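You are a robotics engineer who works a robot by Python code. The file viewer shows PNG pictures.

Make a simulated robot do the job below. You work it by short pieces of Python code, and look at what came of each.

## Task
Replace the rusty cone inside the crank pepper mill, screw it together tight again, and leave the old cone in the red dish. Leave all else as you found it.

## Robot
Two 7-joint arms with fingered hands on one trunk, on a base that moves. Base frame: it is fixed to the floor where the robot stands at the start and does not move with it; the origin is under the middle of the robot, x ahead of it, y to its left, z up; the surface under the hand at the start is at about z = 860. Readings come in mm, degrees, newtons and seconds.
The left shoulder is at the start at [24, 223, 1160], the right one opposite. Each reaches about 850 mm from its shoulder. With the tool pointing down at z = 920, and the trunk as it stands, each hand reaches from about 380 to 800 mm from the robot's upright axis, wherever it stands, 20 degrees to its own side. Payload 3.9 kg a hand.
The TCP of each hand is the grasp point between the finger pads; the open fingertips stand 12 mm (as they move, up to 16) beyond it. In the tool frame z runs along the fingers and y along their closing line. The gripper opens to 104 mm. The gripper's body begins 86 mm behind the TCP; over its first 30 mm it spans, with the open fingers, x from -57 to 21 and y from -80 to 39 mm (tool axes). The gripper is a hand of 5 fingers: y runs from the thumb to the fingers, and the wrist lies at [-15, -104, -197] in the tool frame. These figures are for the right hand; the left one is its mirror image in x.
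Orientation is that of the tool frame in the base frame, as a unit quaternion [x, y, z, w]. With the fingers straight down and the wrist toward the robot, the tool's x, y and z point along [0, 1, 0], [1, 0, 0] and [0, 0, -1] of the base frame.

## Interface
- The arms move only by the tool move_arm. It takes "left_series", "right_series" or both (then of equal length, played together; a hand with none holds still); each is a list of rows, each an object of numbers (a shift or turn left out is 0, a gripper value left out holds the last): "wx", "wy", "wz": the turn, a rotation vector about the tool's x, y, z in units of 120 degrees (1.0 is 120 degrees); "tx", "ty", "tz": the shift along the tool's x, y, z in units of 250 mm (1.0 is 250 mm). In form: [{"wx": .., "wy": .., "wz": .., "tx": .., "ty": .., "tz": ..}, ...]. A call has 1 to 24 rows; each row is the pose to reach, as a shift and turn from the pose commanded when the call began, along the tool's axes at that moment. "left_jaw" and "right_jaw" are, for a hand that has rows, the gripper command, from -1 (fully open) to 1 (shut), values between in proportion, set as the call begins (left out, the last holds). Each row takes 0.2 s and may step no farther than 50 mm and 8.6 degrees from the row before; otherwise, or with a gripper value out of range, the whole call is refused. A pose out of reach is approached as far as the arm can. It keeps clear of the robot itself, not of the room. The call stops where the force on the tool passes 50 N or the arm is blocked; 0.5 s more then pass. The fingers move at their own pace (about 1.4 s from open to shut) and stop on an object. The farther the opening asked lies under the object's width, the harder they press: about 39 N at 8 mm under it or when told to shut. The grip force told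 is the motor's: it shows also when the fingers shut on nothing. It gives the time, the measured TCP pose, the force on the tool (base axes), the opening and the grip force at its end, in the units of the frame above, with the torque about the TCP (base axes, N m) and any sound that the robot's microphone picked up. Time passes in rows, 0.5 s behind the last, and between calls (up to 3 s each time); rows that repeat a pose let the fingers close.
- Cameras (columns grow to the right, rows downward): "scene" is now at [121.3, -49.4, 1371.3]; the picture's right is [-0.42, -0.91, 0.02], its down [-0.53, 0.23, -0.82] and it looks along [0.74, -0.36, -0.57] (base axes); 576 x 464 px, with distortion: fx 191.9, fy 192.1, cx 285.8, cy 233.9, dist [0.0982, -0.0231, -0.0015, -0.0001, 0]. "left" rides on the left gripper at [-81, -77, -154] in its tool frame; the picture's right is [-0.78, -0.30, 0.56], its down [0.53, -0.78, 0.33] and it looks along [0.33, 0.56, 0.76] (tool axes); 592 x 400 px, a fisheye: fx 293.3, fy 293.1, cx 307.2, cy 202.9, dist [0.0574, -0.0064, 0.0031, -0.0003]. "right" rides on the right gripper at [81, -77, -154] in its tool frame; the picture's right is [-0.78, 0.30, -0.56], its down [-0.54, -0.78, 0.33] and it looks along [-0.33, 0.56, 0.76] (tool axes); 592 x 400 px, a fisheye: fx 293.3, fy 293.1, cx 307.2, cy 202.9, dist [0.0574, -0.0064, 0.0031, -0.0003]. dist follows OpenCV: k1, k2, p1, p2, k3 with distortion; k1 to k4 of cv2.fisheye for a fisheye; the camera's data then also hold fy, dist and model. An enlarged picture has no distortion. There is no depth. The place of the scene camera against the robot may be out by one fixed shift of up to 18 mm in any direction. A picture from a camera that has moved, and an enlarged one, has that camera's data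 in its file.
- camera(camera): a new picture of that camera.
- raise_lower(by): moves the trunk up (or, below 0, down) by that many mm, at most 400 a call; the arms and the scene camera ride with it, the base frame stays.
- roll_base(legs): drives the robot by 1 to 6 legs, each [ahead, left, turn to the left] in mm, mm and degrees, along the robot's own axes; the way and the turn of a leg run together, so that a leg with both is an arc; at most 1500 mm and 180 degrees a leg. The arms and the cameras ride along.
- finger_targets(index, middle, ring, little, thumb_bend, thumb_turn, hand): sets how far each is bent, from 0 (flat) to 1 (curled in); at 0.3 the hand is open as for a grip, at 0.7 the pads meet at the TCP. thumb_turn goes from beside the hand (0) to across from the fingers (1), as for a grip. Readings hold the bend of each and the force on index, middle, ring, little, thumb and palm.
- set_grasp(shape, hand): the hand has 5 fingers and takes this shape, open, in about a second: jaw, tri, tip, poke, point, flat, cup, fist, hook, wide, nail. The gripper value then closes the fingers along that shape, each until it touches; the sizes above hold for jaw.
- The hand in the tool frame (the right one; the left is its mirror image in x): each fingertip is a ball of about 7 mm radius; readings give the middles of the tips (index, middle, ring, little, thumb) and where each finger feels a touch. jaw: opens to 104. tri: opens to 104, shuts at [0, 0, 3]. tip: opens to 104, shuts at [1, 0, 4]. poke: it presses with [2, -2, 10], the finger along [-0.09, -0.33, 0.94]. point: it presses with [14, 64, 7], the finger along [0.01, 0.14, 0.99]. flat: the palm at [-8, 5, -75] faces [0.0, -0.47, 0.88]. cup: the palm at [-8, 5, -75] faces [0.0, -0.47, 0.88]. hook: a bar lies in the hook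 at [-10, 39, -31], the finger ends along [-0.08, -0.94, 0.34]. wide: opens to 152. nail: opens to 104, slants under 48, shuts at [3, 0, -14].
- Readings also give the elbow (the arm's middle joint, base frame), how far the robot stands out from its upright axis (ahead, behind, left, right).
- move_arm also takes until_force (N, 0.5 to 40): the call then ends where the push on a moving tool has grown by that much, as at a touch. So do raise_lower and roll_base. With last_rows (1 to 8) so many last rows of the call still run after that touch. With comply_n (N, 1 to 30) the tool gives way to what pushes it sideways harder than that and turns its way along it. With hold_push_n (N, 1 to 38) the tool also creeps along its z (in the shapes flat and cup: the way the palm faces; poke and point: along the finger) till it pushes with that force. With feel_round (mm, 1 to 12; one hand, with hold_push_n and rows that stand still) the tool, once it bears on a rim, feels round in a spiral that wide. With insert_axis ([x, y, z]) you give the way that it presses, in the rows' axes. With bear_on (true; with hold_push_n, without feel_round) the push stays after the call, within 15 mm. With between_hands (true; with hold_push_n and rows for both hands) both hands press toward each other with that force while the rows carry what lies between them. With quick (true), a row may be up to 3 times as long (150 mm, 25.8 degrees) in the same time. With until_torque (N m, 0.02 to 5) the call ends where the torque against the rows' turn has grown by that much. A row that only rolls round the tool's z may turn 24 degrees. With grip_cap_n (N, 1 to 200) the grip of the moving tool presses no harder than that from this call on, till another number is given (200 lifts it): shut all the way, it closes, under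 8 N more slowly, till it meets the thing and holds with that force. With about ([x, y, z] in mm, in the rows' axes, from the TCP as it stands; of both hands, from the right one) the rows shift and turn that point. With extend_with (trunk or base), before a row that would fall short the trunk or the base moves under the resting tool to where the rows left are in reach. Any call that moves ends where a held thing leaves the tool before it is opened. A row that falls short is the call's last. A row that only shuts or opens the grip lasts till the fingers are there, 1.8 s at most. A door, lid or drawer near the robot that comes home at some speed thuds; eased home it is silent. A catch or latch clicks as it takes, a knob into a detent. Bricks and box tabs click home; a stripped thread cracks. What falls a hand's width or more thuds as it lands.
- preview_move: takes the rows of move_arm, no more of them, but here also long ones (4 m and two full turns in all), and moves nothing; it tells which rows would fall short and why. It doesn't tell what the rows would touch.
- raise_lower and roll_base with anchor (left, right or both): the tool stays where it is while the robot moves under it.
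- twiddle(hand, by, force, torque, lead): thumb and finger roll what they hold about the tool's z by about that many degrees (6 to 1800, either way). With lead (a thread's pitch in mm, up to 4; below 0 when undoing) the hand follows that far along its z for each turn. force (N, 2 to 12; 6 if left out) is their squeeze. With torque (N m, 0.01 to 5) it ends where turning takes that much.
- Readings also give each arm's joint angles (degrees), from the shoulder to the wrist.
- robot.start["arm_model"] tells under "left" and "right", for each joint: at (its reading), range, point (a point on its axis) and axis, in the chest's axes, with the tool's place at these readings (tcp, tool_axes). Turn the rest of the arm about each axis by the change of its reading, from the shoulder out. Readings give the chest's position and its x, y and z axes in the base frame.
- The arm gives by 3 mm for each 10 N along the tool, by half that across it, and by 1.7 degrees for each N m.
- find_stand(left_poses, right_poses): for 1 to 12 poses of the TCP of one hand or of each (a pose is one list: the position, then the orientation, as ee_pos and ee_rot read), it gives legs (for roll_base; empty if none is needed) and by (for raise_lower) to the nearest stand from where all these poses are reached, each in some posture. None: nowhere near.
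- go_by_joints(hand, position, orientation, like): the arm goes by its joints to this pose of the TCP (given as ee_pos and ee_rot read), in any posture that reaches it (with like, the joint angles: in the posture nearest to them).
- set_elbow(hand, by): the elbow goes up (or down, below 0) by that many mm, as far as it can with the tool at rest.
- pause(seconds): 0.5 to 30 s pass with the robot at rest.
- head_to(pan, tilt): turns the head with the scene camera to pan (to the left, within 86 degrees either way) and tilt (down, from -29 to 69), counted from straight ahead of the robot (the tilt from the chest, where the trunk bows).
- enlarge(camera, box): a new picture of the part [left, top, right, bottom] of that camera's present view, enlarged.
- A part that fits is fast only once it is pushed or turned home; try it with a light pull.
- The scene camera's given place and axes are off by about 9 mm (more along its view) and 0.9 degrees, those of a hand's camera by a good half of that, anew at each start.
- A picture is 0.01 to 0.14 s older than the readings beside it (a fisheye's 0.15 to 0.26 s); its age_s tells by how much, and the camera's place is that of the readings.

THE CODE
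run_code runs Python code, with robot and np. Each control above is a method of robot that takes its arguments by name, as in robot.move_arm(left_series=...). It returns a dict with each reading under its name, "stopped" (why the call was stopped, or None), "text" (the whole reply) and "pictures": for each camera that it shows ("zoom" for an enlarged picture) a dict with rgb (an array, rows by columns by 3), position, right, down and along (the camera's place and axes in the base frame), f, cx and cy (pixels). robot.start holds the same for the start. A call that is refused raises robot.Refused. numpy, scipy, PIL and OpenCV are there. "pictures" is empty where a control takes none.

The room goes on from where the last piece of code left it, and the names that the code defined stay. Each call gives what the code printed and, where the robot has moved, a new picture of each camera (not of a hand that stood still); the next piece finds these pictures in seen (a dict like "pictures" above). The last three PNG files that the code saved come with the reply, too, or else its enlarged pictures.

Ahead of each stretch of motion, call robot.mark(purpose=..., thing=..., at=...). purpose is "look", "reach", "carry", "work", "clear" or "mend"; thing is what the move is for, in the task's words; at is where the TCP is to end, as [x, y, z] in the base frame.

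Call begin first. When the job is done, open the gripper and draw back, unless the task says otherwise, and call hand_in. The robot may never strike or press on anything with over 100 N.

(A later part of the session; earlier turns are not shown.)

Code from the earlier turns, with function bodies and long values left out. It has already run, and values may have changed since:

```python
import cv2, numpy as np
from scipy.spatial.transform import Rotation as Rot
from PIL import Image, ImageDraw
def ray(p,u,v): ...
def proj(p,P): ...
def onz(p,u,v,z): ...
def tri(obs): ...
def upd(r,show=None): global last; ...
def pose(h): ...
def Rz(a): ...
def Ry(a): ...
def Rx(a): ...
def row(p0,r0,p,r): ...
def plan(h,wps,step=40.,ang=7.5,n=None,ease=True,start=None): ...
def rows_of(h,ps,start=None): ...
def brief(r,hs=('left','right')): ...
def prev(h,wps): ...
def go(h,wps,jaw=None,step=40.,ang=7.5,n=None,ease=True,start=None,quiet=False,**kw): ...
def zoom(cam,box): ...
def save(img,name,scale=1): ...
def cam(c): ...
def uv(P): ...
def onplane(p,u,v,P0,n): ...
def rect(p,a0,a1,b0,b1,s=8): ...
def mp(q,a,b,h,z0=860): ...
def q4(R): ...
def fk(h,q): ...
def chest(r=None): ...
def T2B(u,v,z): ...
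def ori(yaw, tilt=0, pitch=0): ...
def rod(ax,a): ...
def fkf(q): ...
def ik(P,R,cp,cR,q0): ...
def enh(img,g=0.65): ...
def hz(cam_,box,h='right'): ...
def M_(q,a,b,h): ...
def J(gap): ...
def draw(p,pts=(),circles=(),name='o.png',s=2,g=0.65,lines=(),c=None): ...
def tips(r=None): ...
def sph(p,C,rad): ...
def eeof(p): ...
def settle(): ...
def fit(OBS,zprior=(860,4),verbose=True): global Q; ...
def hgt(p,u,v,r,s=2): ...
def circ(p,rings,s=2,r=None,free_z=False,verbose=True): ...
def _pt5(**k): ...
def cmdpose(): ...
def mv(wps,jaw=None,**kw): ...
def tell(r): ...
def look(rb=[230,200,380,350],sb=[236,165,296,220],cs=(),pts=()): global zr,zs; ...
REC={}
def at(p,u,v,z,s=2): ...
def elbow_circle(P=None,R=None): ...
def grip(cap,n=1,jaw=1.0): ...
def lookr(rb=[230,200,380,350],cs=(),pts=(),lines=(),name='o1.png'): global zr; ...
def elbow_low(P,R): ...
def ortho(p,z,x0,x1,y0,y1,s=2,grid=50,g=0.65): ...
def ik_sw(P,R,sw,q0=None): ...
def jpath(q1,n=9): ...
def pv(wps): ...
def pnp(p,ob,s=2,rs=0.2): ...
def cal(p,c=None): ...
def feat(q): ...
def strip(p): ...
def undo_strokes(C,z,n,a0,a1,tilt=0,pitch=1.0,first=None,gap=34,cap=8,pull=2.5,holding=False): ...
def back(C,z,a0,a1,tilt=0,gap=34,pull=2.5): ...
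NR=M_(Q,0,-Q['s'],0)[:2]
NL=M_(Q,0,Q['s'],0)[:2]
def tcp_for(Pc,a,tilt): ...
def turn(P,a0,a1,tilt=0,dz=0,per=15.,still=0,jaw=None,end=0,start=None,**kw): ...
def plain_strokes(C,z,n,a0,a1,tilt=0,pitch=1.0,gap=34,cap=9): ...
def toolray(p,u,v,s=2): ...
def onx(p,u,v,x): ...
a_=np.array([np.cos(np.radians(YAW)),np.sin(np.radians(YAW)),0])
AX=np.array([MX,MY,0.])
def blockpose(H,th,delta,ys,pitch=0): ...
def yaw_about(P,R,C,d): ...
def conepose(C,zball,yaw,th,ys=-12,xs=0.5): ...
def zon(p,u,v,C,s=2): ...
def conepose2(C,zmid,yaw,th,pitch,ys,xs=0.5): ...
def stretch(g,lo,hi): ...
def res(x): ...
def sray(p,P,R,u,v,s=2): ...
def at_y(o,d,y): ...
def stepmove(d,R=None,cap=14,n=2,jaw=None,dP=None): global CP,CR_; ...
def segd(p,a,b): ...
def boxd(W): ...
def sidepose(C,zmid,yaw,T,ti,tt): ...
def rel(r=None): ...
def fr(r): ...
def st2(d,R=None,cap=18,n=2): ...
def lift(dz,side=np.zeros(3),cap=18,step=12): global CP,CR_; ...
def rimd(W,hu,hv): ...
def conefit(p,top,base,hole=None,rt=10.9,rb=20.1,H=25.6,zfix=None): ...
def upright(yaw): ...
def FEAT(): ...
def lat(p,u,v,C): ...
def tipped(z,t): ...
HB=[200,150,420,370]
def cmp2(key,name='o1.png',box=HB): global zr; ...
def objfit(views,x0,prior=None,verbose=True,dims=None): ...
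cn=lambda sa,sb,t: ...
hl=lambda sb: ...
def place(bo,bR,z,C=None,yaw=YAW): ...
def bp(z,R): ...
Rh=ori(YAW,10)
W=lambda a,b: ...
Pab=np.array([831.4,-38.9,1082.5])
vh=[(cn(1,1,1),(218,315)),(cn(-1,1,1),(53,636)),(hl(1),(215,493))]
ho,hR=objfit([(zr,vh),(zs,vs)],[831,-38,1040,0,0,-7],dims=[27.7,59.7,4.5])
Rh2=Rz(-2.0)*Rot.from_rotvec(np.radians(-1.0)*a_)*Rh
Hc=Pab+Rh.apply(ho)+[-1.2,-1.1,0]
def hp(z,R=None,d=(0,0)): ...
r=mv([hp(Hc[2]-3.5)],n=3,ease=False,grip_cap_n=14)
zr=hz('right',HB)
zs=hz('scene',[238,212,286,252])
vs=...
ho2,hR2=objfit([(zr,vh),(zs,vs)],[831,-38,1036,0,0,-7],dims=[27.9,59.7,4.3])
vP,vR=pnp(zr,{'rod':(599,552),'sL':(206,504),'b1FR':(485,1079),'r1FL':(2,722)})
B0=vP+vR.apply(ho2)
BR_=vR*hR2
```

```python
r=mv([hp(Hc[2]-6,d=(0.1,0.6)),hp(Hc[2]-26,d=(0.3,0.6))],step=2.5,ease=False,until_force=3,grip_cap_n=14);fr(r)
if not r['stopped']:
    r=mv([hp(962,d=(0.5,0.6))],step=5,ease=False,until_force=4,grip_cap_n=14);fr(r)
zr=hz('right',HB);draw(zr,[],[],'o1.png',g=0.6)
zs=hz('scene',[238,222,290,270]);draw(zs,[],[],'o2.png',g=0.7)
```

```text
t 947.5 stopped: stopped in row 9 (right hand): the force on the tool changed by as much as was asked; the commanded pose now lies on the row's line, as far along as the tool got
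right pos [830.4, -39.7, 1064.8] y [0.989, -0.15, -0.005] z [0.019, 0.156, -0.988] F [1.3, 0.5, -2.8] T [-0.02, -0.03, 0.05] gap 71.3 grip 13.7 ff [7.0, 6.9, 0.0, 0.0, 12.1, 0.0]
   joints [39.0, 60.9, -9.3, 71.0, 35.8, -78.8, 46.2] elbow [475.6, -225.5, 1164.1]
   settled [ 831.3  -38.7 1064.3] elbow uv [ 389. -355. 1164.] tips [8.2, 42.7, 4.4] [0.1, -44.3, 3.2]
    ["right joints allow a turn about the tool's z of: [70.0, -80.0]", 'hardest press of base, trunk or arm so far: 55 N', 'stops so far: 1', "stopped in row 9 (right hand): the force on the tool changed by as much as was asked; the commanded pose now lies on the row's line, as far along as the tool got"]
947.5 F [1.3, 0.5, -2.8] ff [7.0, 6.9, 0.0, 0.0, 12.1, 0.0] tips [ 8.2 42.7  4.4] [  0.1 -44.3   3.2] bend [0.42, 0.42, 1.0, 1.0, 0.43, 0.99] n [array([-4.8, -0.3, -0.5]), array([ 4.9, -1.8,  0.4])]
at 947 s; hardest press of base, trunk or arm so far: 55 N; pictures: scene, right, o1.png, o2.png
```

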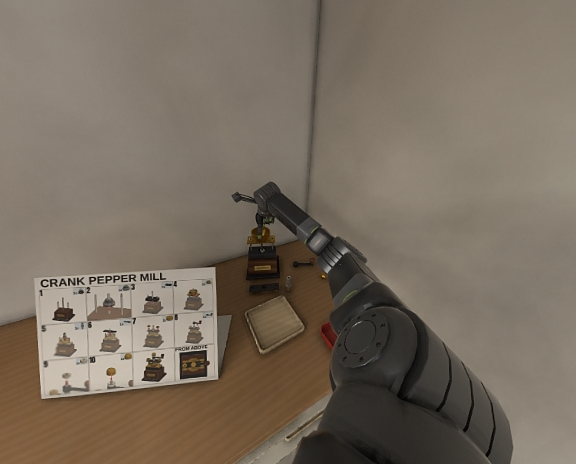

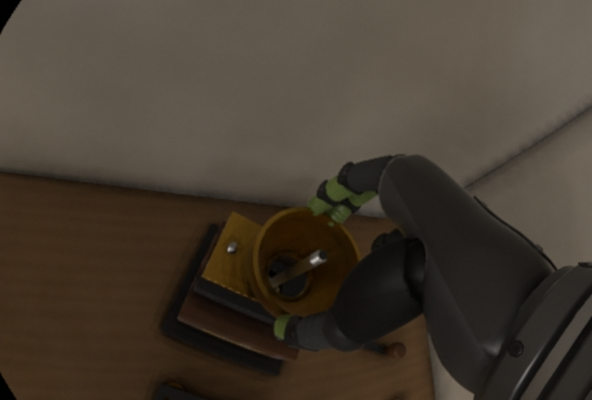

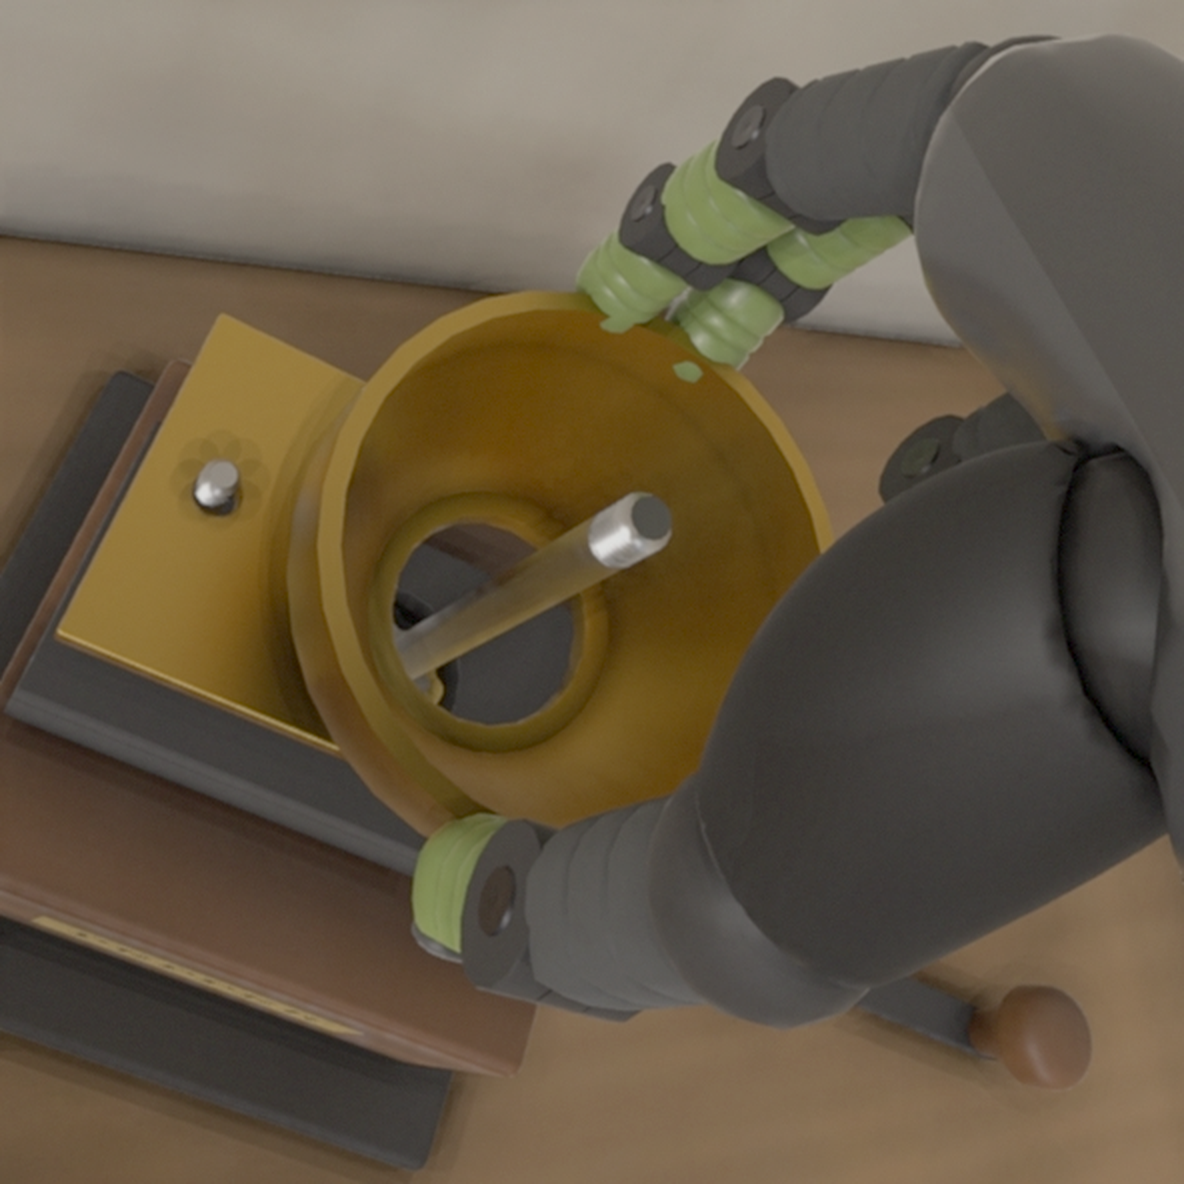

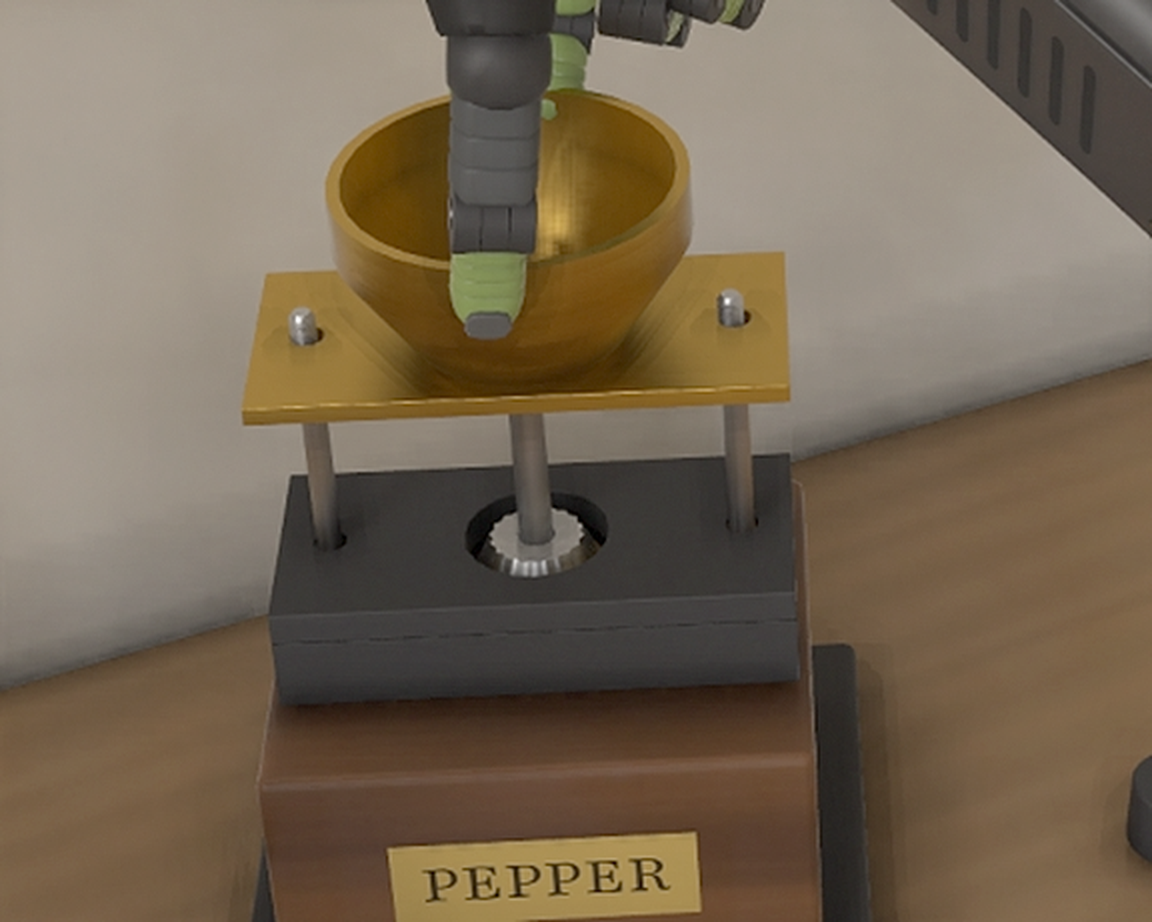

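```python
P0,R0_=cmdpose();z0=(P0+Rh2.apply(ho))[2];print(P0,z0)
D=(0.9,1.7)
r=mv([hp(z0+1.5,d=(0.3,0.6)),hp(z0+1.5,d=D),hp(z0-7,d=D)],step=1.5,ease=False,grip_cap_n=14);fr(r)
if r['right_ft_force'][2]<-1.2:
    r=mv([hp(962,d=D)],step=5,ease=False,until_force=4,grip_cap_n=14);fr(r)
zr=hz('right',HB);draw(zr,[],[],'o1.png',g=0.6)
zs=hz('scene',[238,222,290,270]);draw(zs,[],[],'o2.png',g=0.7)
```

```text
[ 830.5  -38.7 1065.2] 1022.0554317843389
t 949.5 stopped: None
right pos [831.5, -37.2, 1057.4] y [0.989, -0.151, -0.005] z [0.019, 0.156, -0.988] F [0.6, -0.2, -2.1] T [0.04, -0.05, -0.04] gap 71.1 grip 14.5 ff [6.5, 7.0, 0.0, 0.1, 12.1, 0.0]
   joints [38.6, 60.5, -9.3, 70.7, 35.4, -78.1, 46.5] elbow [475.6, -223.7, 1161.9]
   settled [ 830.5  -37.5 1058.9] elbow uv [ 389. -353. 1162.] tips [8.2, 42.7, 4.4] [-1.2, -43.7, 2.6]
    ["right joints allow a turn about the tool's z of: [70.0, -80.0]", 'hardest press of base, trunk or arm so far: 55 N', 'stops so far: 1']
949.5 F [0.6, -0.2, -2.1] ff [6.5, 7.0, 0.0, 0.1, 12.1, 0.0] tips [ 8.2 42.7  4.4] [ -1.2 -43.7   2.6] bend [0.42, 0.42, 1.0, 1.0, 0.43, 0.99] n [array([-5.4, -0.5, -0.1]), array([ 4.3, -1.4, -0.9])]
t 952.4 stopped: stopped in row 11 (right hand): the force on the tool changed by as much as was asked; the commanded pose now lies on the row's line, as far along as the tool got
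right pos [831.4, -38.3, 1011.4] y [0.989, -0.15, -0.005] z [0.019, 0.156, -0.988] F [-0.2, 2.3, -1.0] T [0.02, -0.01, -0.01] gap 70.7 grip 13.9 ff [6.6, 6.4, 0.1, 0.1, 12.5, 0.1]
   joints [33.4, 58.7, -8.5, 68.8, 34.5, -72.2, 47.5] elbow [469.2, -225.7, 1143.6]
   settled [ 831.   -37.7 1011.7] elbow uv [ 383. -353. 1144.] tips [8.2, 42.7, 4.4] [0.3, -43.2, 2.6]
    ["right joints allow a turn about the tool's z of: [70.0, -80.0]", 'hardest press of base, trunk or arm so far: 55 N', 'stops so far: 1', "stopped in row 11 (right hand): the force on the tool changed by as much as was asked; the commanded pose now lies on the row's line, as far along as the tool got"]
952.4 F [-0.2, 2.3, -1.0] ff [6.6, 6.4, 0.1, 0.1, 12.5, 0.1] tips [ 8.2 42.7  4.4] [  0.3 -43.2   2.6] bend [0.43, 0.42, 1.0, 1.0, 0.43, 0.99] n [array([-4.5, -1. ,  0.5]), array([ 4.3, -1.8,  0. ])]
at 952 s; hardest press of base, trunk or arm so far: 55 N; pictures: scene, right, o1.png, o2.png
```

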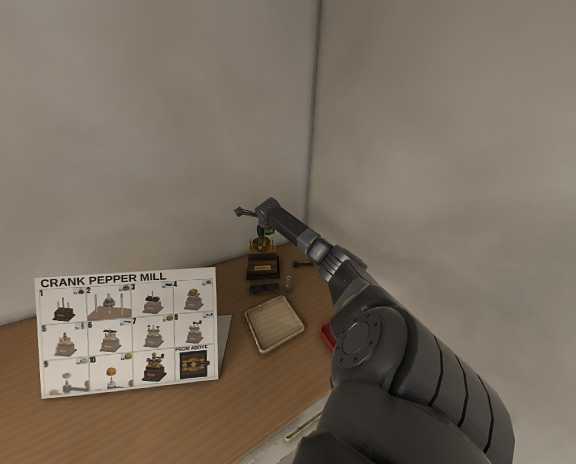

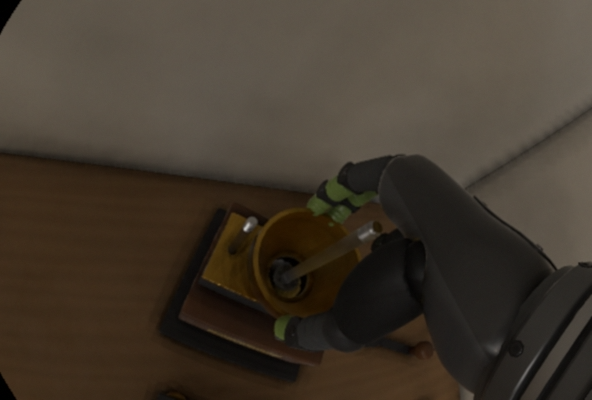

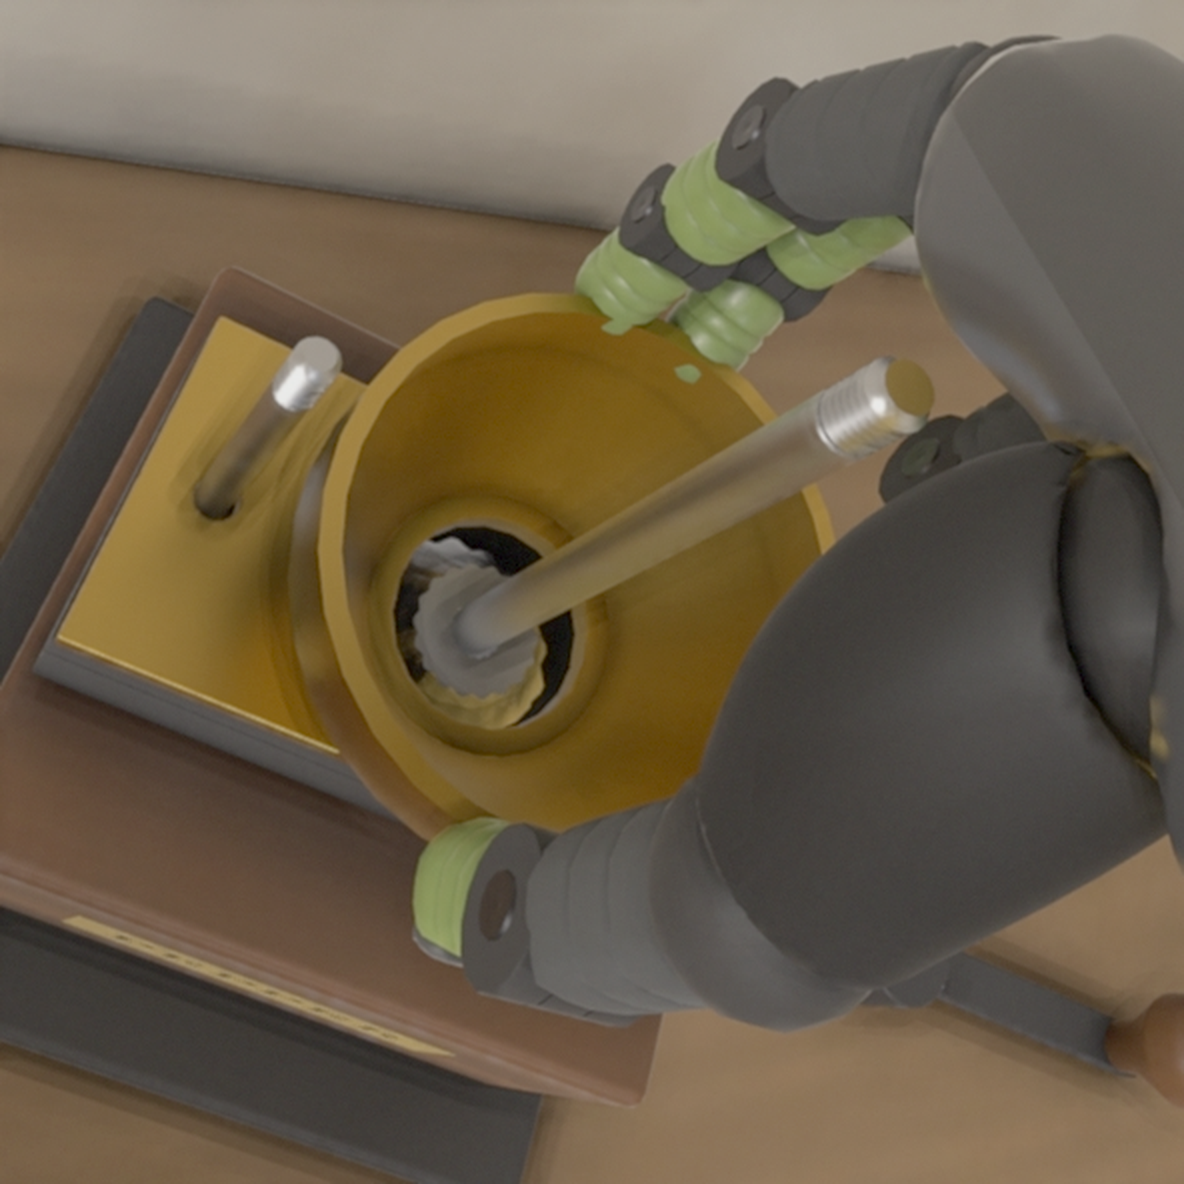

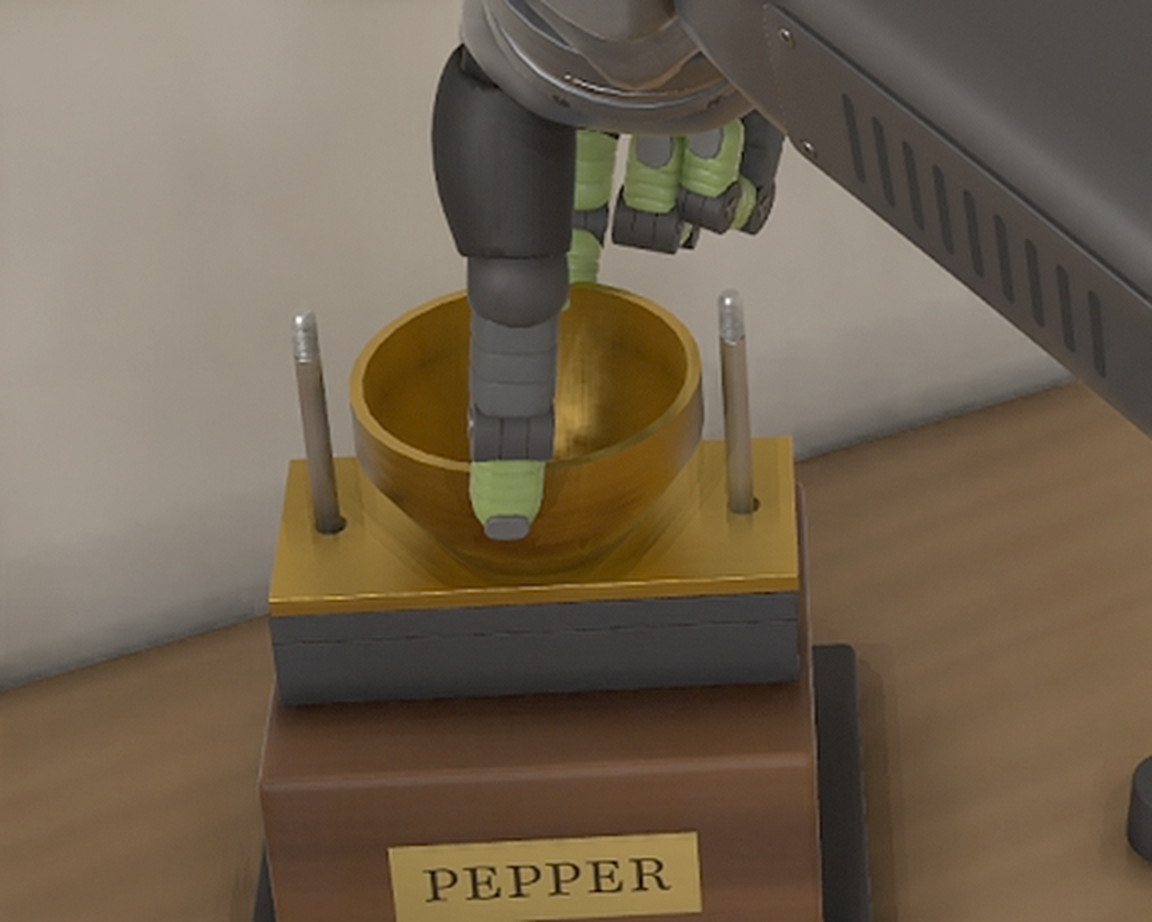

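```python
robot.mark(purpose="clear", thing="hopper", at=[825,-45,1105])
CP,CR_=cmdpose()
r,F=stepmove([0,0.5,0],cap=14,n=3,jaw=J(96))
Rs=ori(12);Ps=np.array([671.8,-124.8,930.0])
r=mv([(CP+[0,0,60],CR_),(CP+[-10,-6,100],CR_),(np.array([740,-95,1090.]),Rs)],step=35,grip_cap_n=200)
zs=hz('scene',[238,222,290,270]);draw(zs,[],[],'o2.png',g=0.7)
robot.mark(purpose="reach", thing="sleeve", at=list(map(float,np.round(Ps))))
r=mv([(Ps+[4,2,80],Rs),(Ps+[0,0,30],Rs),(Ps,Rs)],step=35,jaw=J(42))
print({k:(v['z']['rgb'].shape,round(v['z']['f']),[a for a in v]) for k,v in REC.items() if k.startswith(('sleeve','bridge','nut','crank','spacer','cap')) and 'z' in v})
zr=hz('right',[230,200,380,350]);print(round(zr['f']))
ims=[Image.fromarray(enh(x['rgb'],0.65)) for x in (REC['sleeve_on']['z'],REC['sleeve_hover']['z'],REC['sleeve_open']['z'],zr)]
w,h=ims[0].size;im=Image.new('RGB',(2*w,2*h))
for i,x in enumerate(ims): im.paste(x,((i%2)*w,(i//2)*h))
im.save('o1.png')
```

```text
cz 1010.9 z 1012.0 F [-0.7  0.8 -0.3] T [0.0, 0.0, 0.0] ff 0.1 0.1 gap 96.3 tips [9.1, 55.3, 4.4] [0.1, -55.6, 3.3] dn None None 
t 956.8 stopped: None
right pos [739.2, -95.4, 1090.4] y [0.979, 0.204, 0.003] z [0.003, 0.0, -1.0] F [-1.1, -0.1, 0.3] T [0.01, -0.03, 0.01] gap 96.3 grip 0.0 ff [0.0, 0.0, 0.0, 0.0, 0.0, 0.0]
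   joints [0.3, 68.7, 25.0, 95.8, 49.3, -83.8, 30.5] elbow [432.1, -314.2, 1164.6]
   settled [ 740.1  -95.1 1091.5] elbow uv [ 321. -427. 1165.] tips [9.1, 55.3, 4.4] [0.1, -55.6, 3.3]
    ["right joints allow a turn about the tool's z of: [60.0, -110.0]", 'hardest press of base, trunk or arm so far: 55 N', 'stops so far: 1']
t 959.1 stopped: None
right pos [671.5, -124.4, 929.7] y [0.979, 0.204, 0.003] z [0.003, 0.0, -1.0] F [1.6, 0.1, -0.2] T [0.0, -0.01, -0.01] gap 42.0 grip 0.0 ff [0.0, 0.1, 0.0, 0.0, 0.1, 0.0]
   joints [-18.9, 44.5, 33.9, 105.2, 33.6, -72.2, 26.0] elbow [327.6, -328.2, 1057.8]
   settled [ 673.1 -123.7  929.7] elbow uv [ 217. -410. 1058.] tips [9.5, 27.6, 3.0] [0.1, -29.0, 2.8]
    ["right joints allow a turn about the tool's z of: [70.0, -190.0]", 'hardest press of base, trunk or arm so far: 55 N', 'stops so far: 1']
{'cap_off': ((592, 592, 3), 1053, ['P', 'z', 's']), 'cap_tab': ((592, 592, 3), 1053, ['P', 'z', 'cmd']), 'cap_open': ((592, 592, 3), 1053, ['P', 'z']), 'spacer_on': ((592, 592, 3), 1053, ['cmd', 'z']), 'spacer_hover': ((592, 592, 3), 1053, ['cmd', 'z']), 'spacer_tab': ((592, 592, 3), 1053, ['cmd', 'z']), 'spacer_open': ((592, 592, 3), 1053, ['cmd', 'z']), 'crank_on': ((592, 592, 3), 739, ['cmd', 'z']), 'crank_hover': ((592, 592, 3), 739, ['cmd', 'z']), 'crank_tab': ((592, 592, 3), 739, ['cmd', 'z']), 'crank_open': ((592, 592, 3), 739, ['cmd', 'z']), 'nutR_off': ((592, 592, 3), 1053, ['cmd', 'z']), 'nutR_hover': ((592, 592, 3), 1053, ['cmd', 'z', 's']), 'nutR_tab': ((592, 592, 3), 1053, ['cmd', 'z']), 'nutR_open': ((592, 592, 3), 1053, ['cmd', 'z']), 'nutL_hover': ((592, 592, 3), 1053, ['cmd', 'z', 's']), 'nutL_tab': ((592, 592, 3), 1053, ['cmd', 'z']), 'nutL_open': ((592, 592, 3), 1053, ['cmd', 'z']), 'bridge_on': ((592, 592, 3), 666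, ['cmd', 'z']), 'bridge_hover': ((592, 592, 3), 666, ['cmd', 'z']), 'bridge_tab': ((592, 592, 3), 666, ['cmd', 'z']), 'bridge_open': ((592, 592, 3), 666, ['cmd', 'z']), 'sleeve_on': ((592, 592, 3), 666, ['cmd', 'z']), 'sleeve_hover': ((592, 592, 3), 666, ['cmd', 'z', 's']), 'sleeve_tab': ((592, 592, 3), 666, ['cmd', 'z']), 'sleeve_open': ((592, 592, 3), 666, ['cmd', 'z'])}
1053
at 959 s; hardest press of base, trunk or arm so far: 55 N; pictures: scene, right, o2.png, o1.png
```

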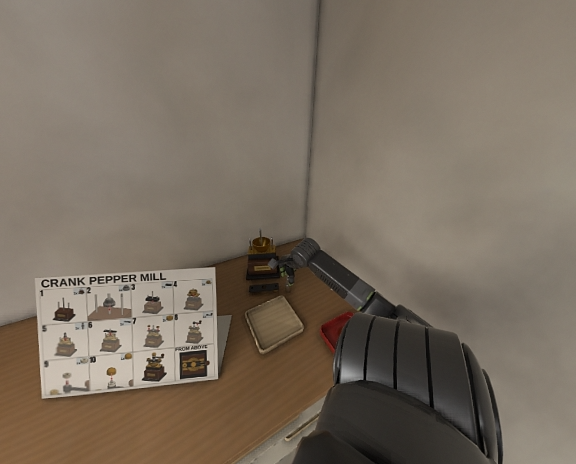

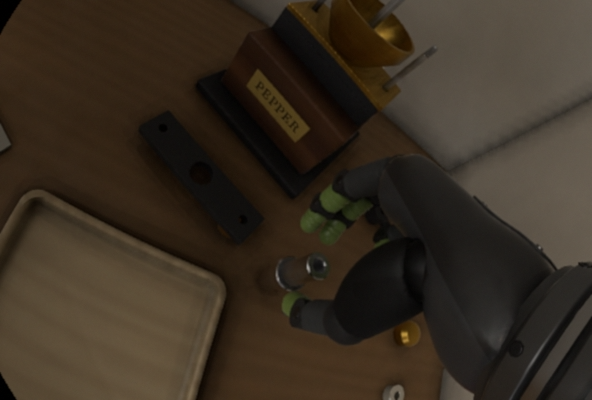

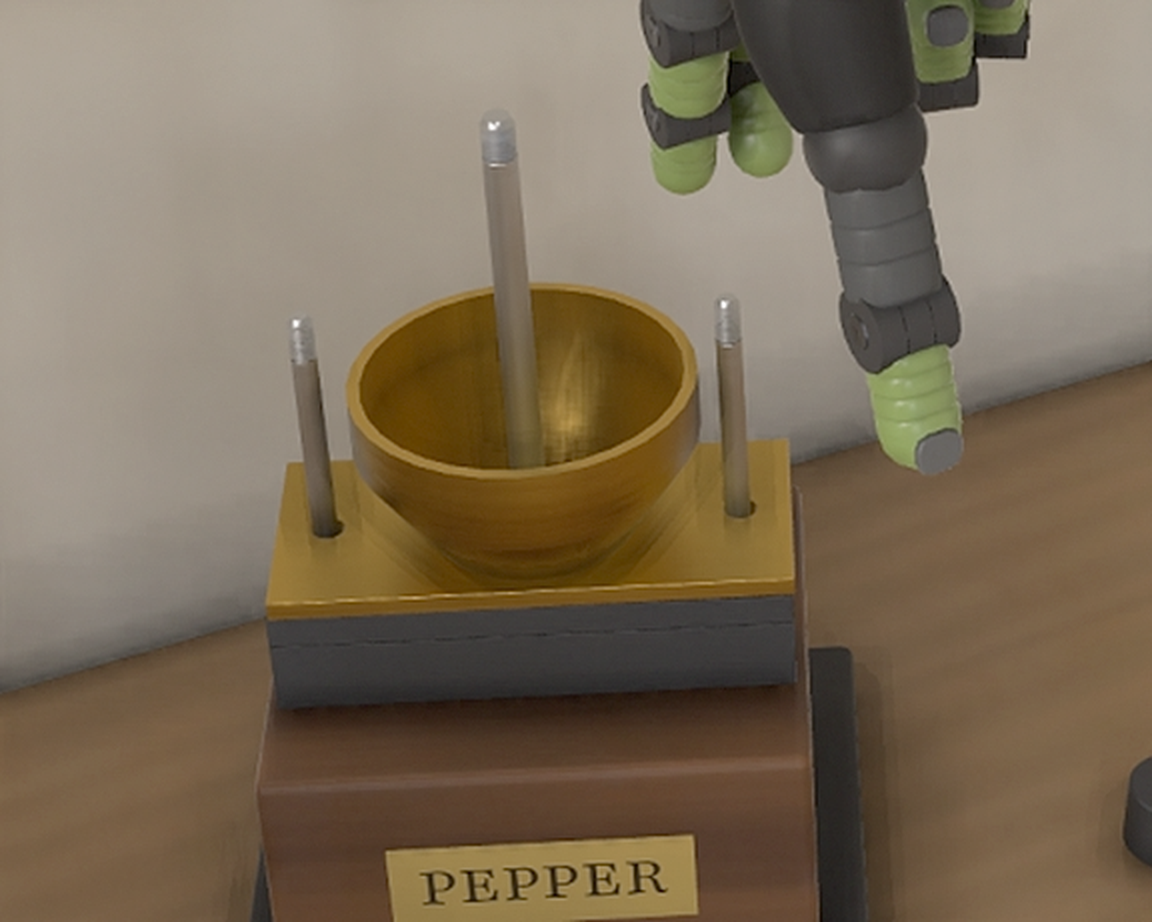

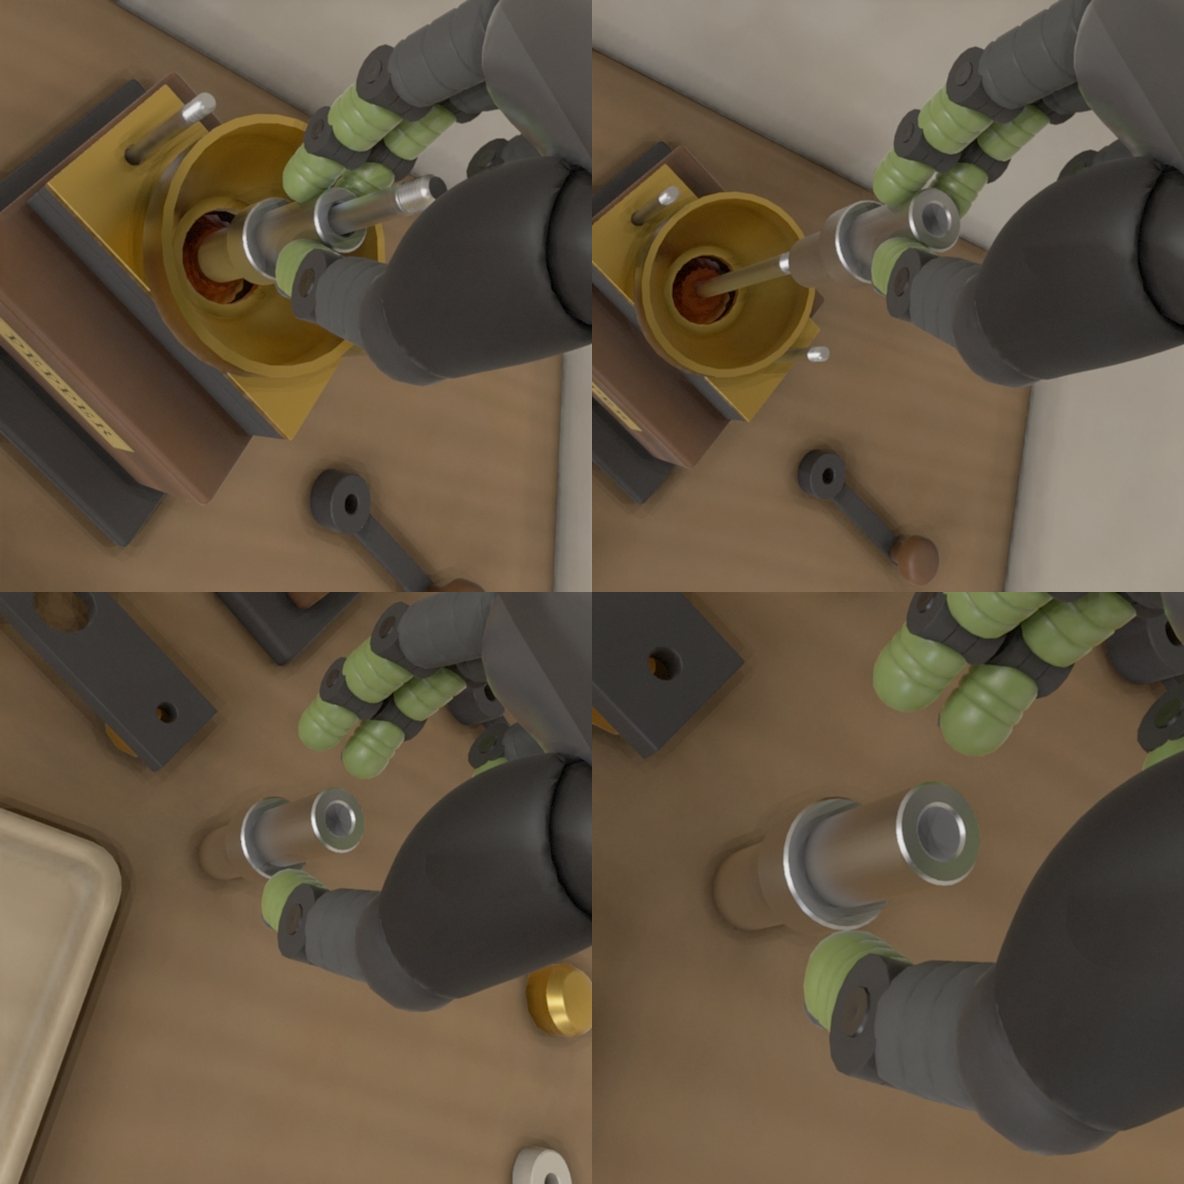

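```python
def onzt(p,u,v,z):
    o,d=toolray(p,u,v);return o+d*(z-o[2])/d[2]
print('ref open',onzt(REC['sleeve_open']['z'],676,456,-7),'now',onzt(zr,694,482,-7),'ref hover',onzt(REC['sleeve_hover']['z'],684,440,-7))
r=grip(9,n=4);fr(r)
zr=hz('right',[230,200,380,350]);draw(zr,[],[],'o2.png')
robot.mark(purpose="carry", thing="sleeve", at=[831,-38,1036])
P0,R0_=cmdpose()
Pt=np.array([831.6,-38.0,1166.])
r=mv([(P0+[0,0,20],Rs),(P0+[10,5,130],Rs),(Pt+[-55,-28,8],Rs),(Pt+[-6,-3,6],Rs),(Pt,Rs)],step=28,grip_cap_n=9);fr(r)
zr=hz('right',[200,200,380,350]);draw(zr,[],[],'o1.png')
zs=hz('scene',[240,198,280,238]);draw(zs,[],[],'o3.png',g=0.7)
```

```text
ref open [-0.6 -3.6 -7. ] now [-2.3 -2.5 -7. ] ref hover [-1.1 -0.8 -7. ]
t 961.6 stopped: None
right pos [671.6, -124.2, 929.8] y [0.979, 0.205, 0.004] z [0.004, 0.002, -1.0] F [-0.8, 0.2, 0.4] T [-0.04, 0.0, 0.04] gap 8.6 grip 6.8 ff [1.4, 5.3, 0.0, 0.0, 5.9, 0.0]
   joints [-18.9, 44.5, 33.9, 105.2, 33.5, -72.2, 26.0] elbow [327.6, -328.2, 1057.8]
   settled [ 673.3 -123.5  929.8] tips [8.2, 6.5, 3.3] [-0.1, -16.4, 2.7]
    ["right joints allow a turn about the tool's z of: [70.0, -190.0]", 'hardest press of base, trunk or arm so far: 55 N', 'stops so far: 1']
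    touch [[3.7, 1.7, 4.0], [-6.6, 4.8, 4.2], None, None, [-1.9, -10.6, 2.8]] tips [[8.2, 6.5, 3.3], [-9.2, 9.3, 3.8], [-23.2, -6.5, -61.7], [-34.3, -7.9, -66.8], [-0.1, -16.4, 2.7]]
961.6 F [-0.8, 0.2, 0.4] ff [1.4, 5.3, 0.0, 0.0, 5.9, 0.0] tips [8.2 6.5 3.3] [ -0.1 -16.4   2.7] bend [0.7, 0.68, 1.0, 1.0, 0.63, 1.0] n [array([-3.8, -5.4, -0.7]), array([ 6. , -0.6, -0.1])]
t 965.0 stopped: None
right pos [833.0, -36.8, 1166.4] y [0.978, 0.207, -0.004] z [-0.004, -0.002, -1.0] F [-0.2, 0.2, -1.0] T [0.01, 0.01, 0.0] gap 7.5 grip 9.1 ff [1.5, 7.9, 0.1, 0.0, 8.5, 0.0]
   joints [62.0, 62.1, -19.8, 63.9, 41.6, -86.5, 17.4] elbow [499.1, -201.4, 1216.8]
   settled [ 831.2  -36.2 1165.5] elbow uv [ 418. -339. 1217.] tips [8.9, 6.4, 3.3] [0.7, -16.2, 2.8]
    ["right joints allow a turn about the tool's z of: [80.0, -50.0]", 'hardest press of base, trunk or arm so far: 55 N', 'stops so far: 1']
965.0 F [-0.2, 0.2, -1.0] ff [1.5, 7.9, 0.1, 0.0, 8.5, 0.0] tips [8.9 6.4 3.3] [  0.7 -16.2   2.8] bend [0.7, 0.68, 1.0, 1.0, 0.64, 1.0] n [array([-3. , -5.8, -0.1]), array([ 5.6, -1.4, -0.4])]
at 965 s; hardest press of base, trunk or arm so far: 55 N; pictures: scene, right, o2.png, o1.png, o3.png
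```

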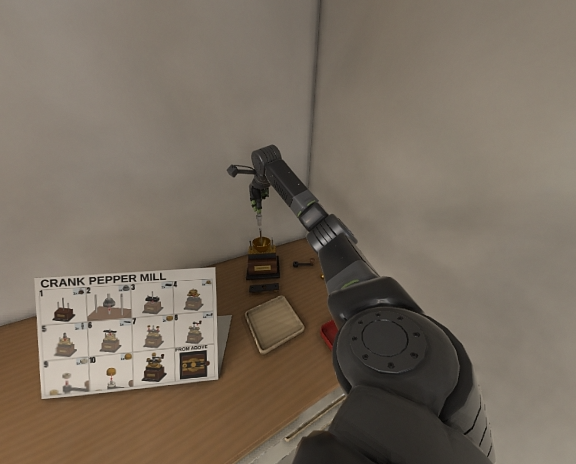

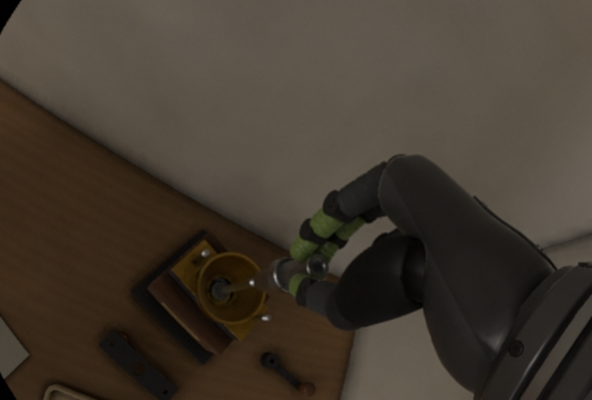

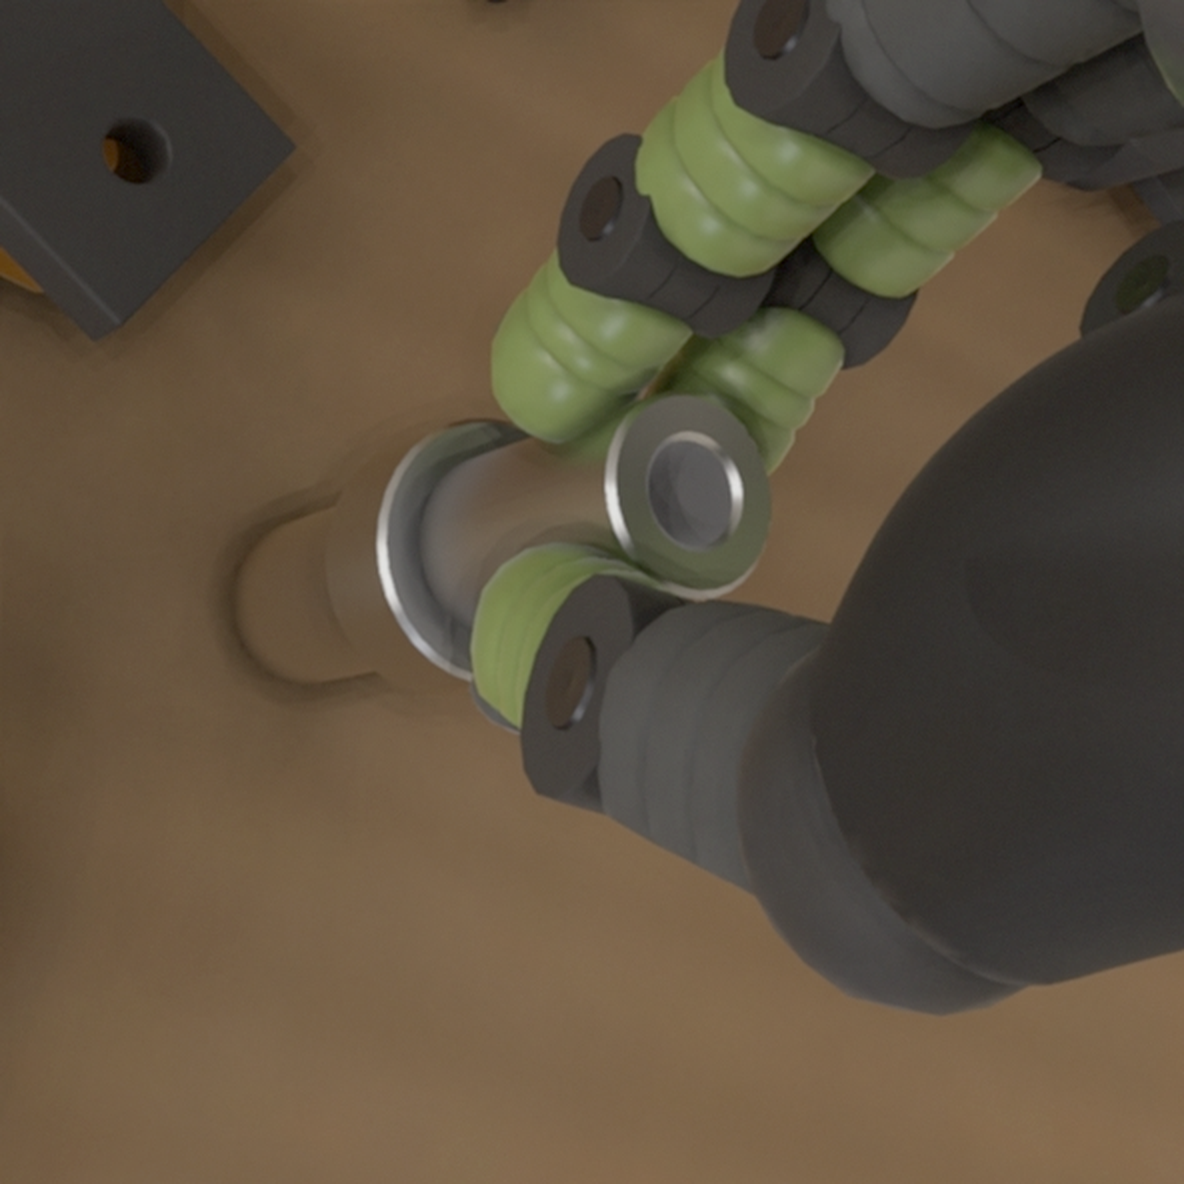

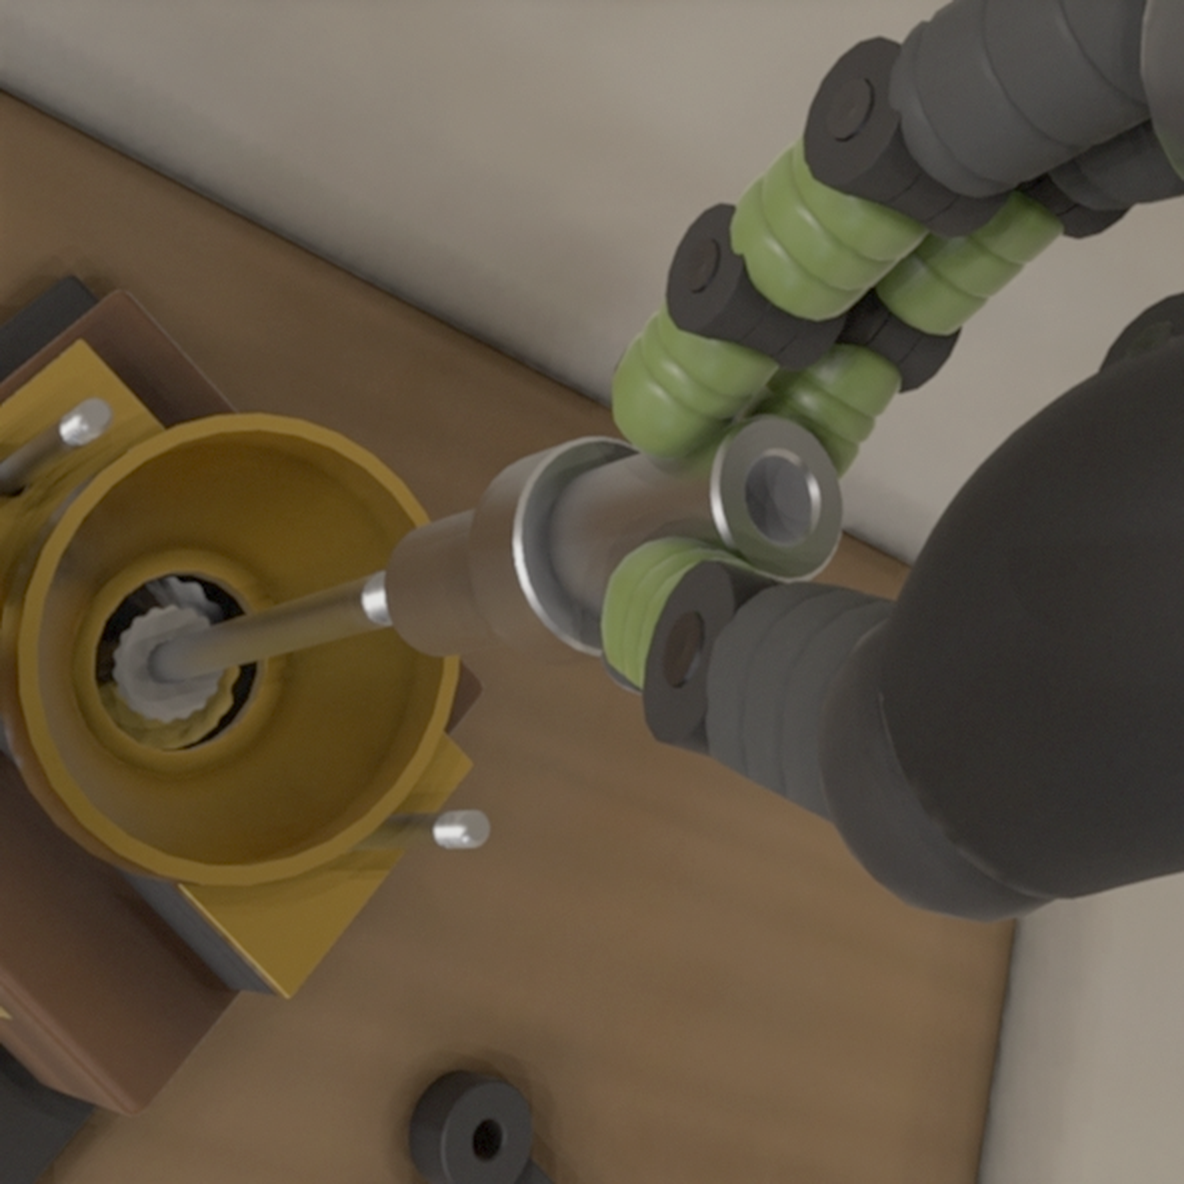

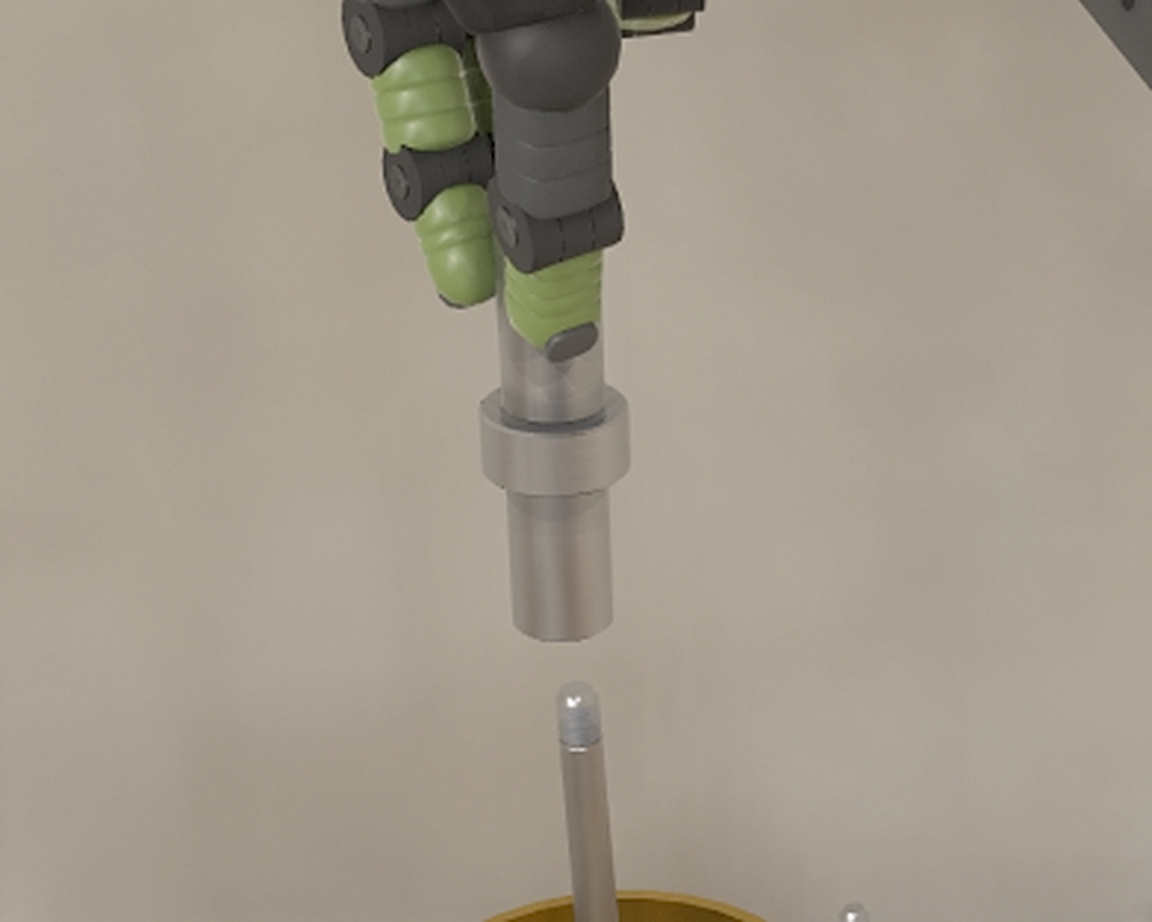

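```python
print('scene');
for nm,uvp in [('upper L',(499,330)),('upper R',(602,330)),('lower L',(513,615)),('lower R',(612,615)),('rod',(578,715)),('rod',(594,890))]: print(nm,lat(zs,*uvp,AX))
print('hand')
for nm,uvp in [('top c',(776,499)),('top a',(757,420)),('top b',(797,581)),('collar a',(580,438)),('collar b',(600,655)),('low a',(425,525)),('low b',(455,656)),('rod a',(368,578)),('rod b',(380,629)),('rod low a',(190,632)),('rod low b',(200,676))]: print(nm,lat(zr,*uvp,AX))
print(cmdpose()[0], zon(zs,562,622,AX), zon(zs,577,688,AX))
```

```text
scene
upper L (7.1, [0.02, 1.0, -0.0])
upper R (-10.48, [0.05, 1.0, -0.0])
lower L (9.33, [0.02, 1.0, -0.0])
lower R (-8.2, [0.04, 1.0, -0.0])
rod (-0.61, [0.03, 1.0, -0.0])
rod (-0.73, [0.03, 1.0, -0.0])
hand
top c (-2.77, [0.62, 0.79, -0.0])
top a (5.81, [0.56, 0.83, -0.0])
top b (-11.54, [0.68, 0.74, -0.0])
collar a (10.82, [0.52, 0.85, -0.0])
collar b (-15.16, [0.7, 0.72, -0.0])
low a (7.19, [0.55, 0.84, -0.0])
low b (-11.6, [0.68, 0.74, -0.0])
rod a (2.52, [0.58, 0.81, -0.0])
rod b (-5.35, [0.64, 0.77, -0.0])
rod low a (3.12, [0.58, 0.82, -0.0])
rod low b (-5.27, [0.63, 0.77, -0.0])
[ 831.9  -37.8 1166.5] (np.float64(1094.7), np.float64(4.7)) (np.float64(1080.9), np.float64(4.5))
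at 965 s; hardest press of base, trunk or arm so far: 55 N; pictures: scene
```

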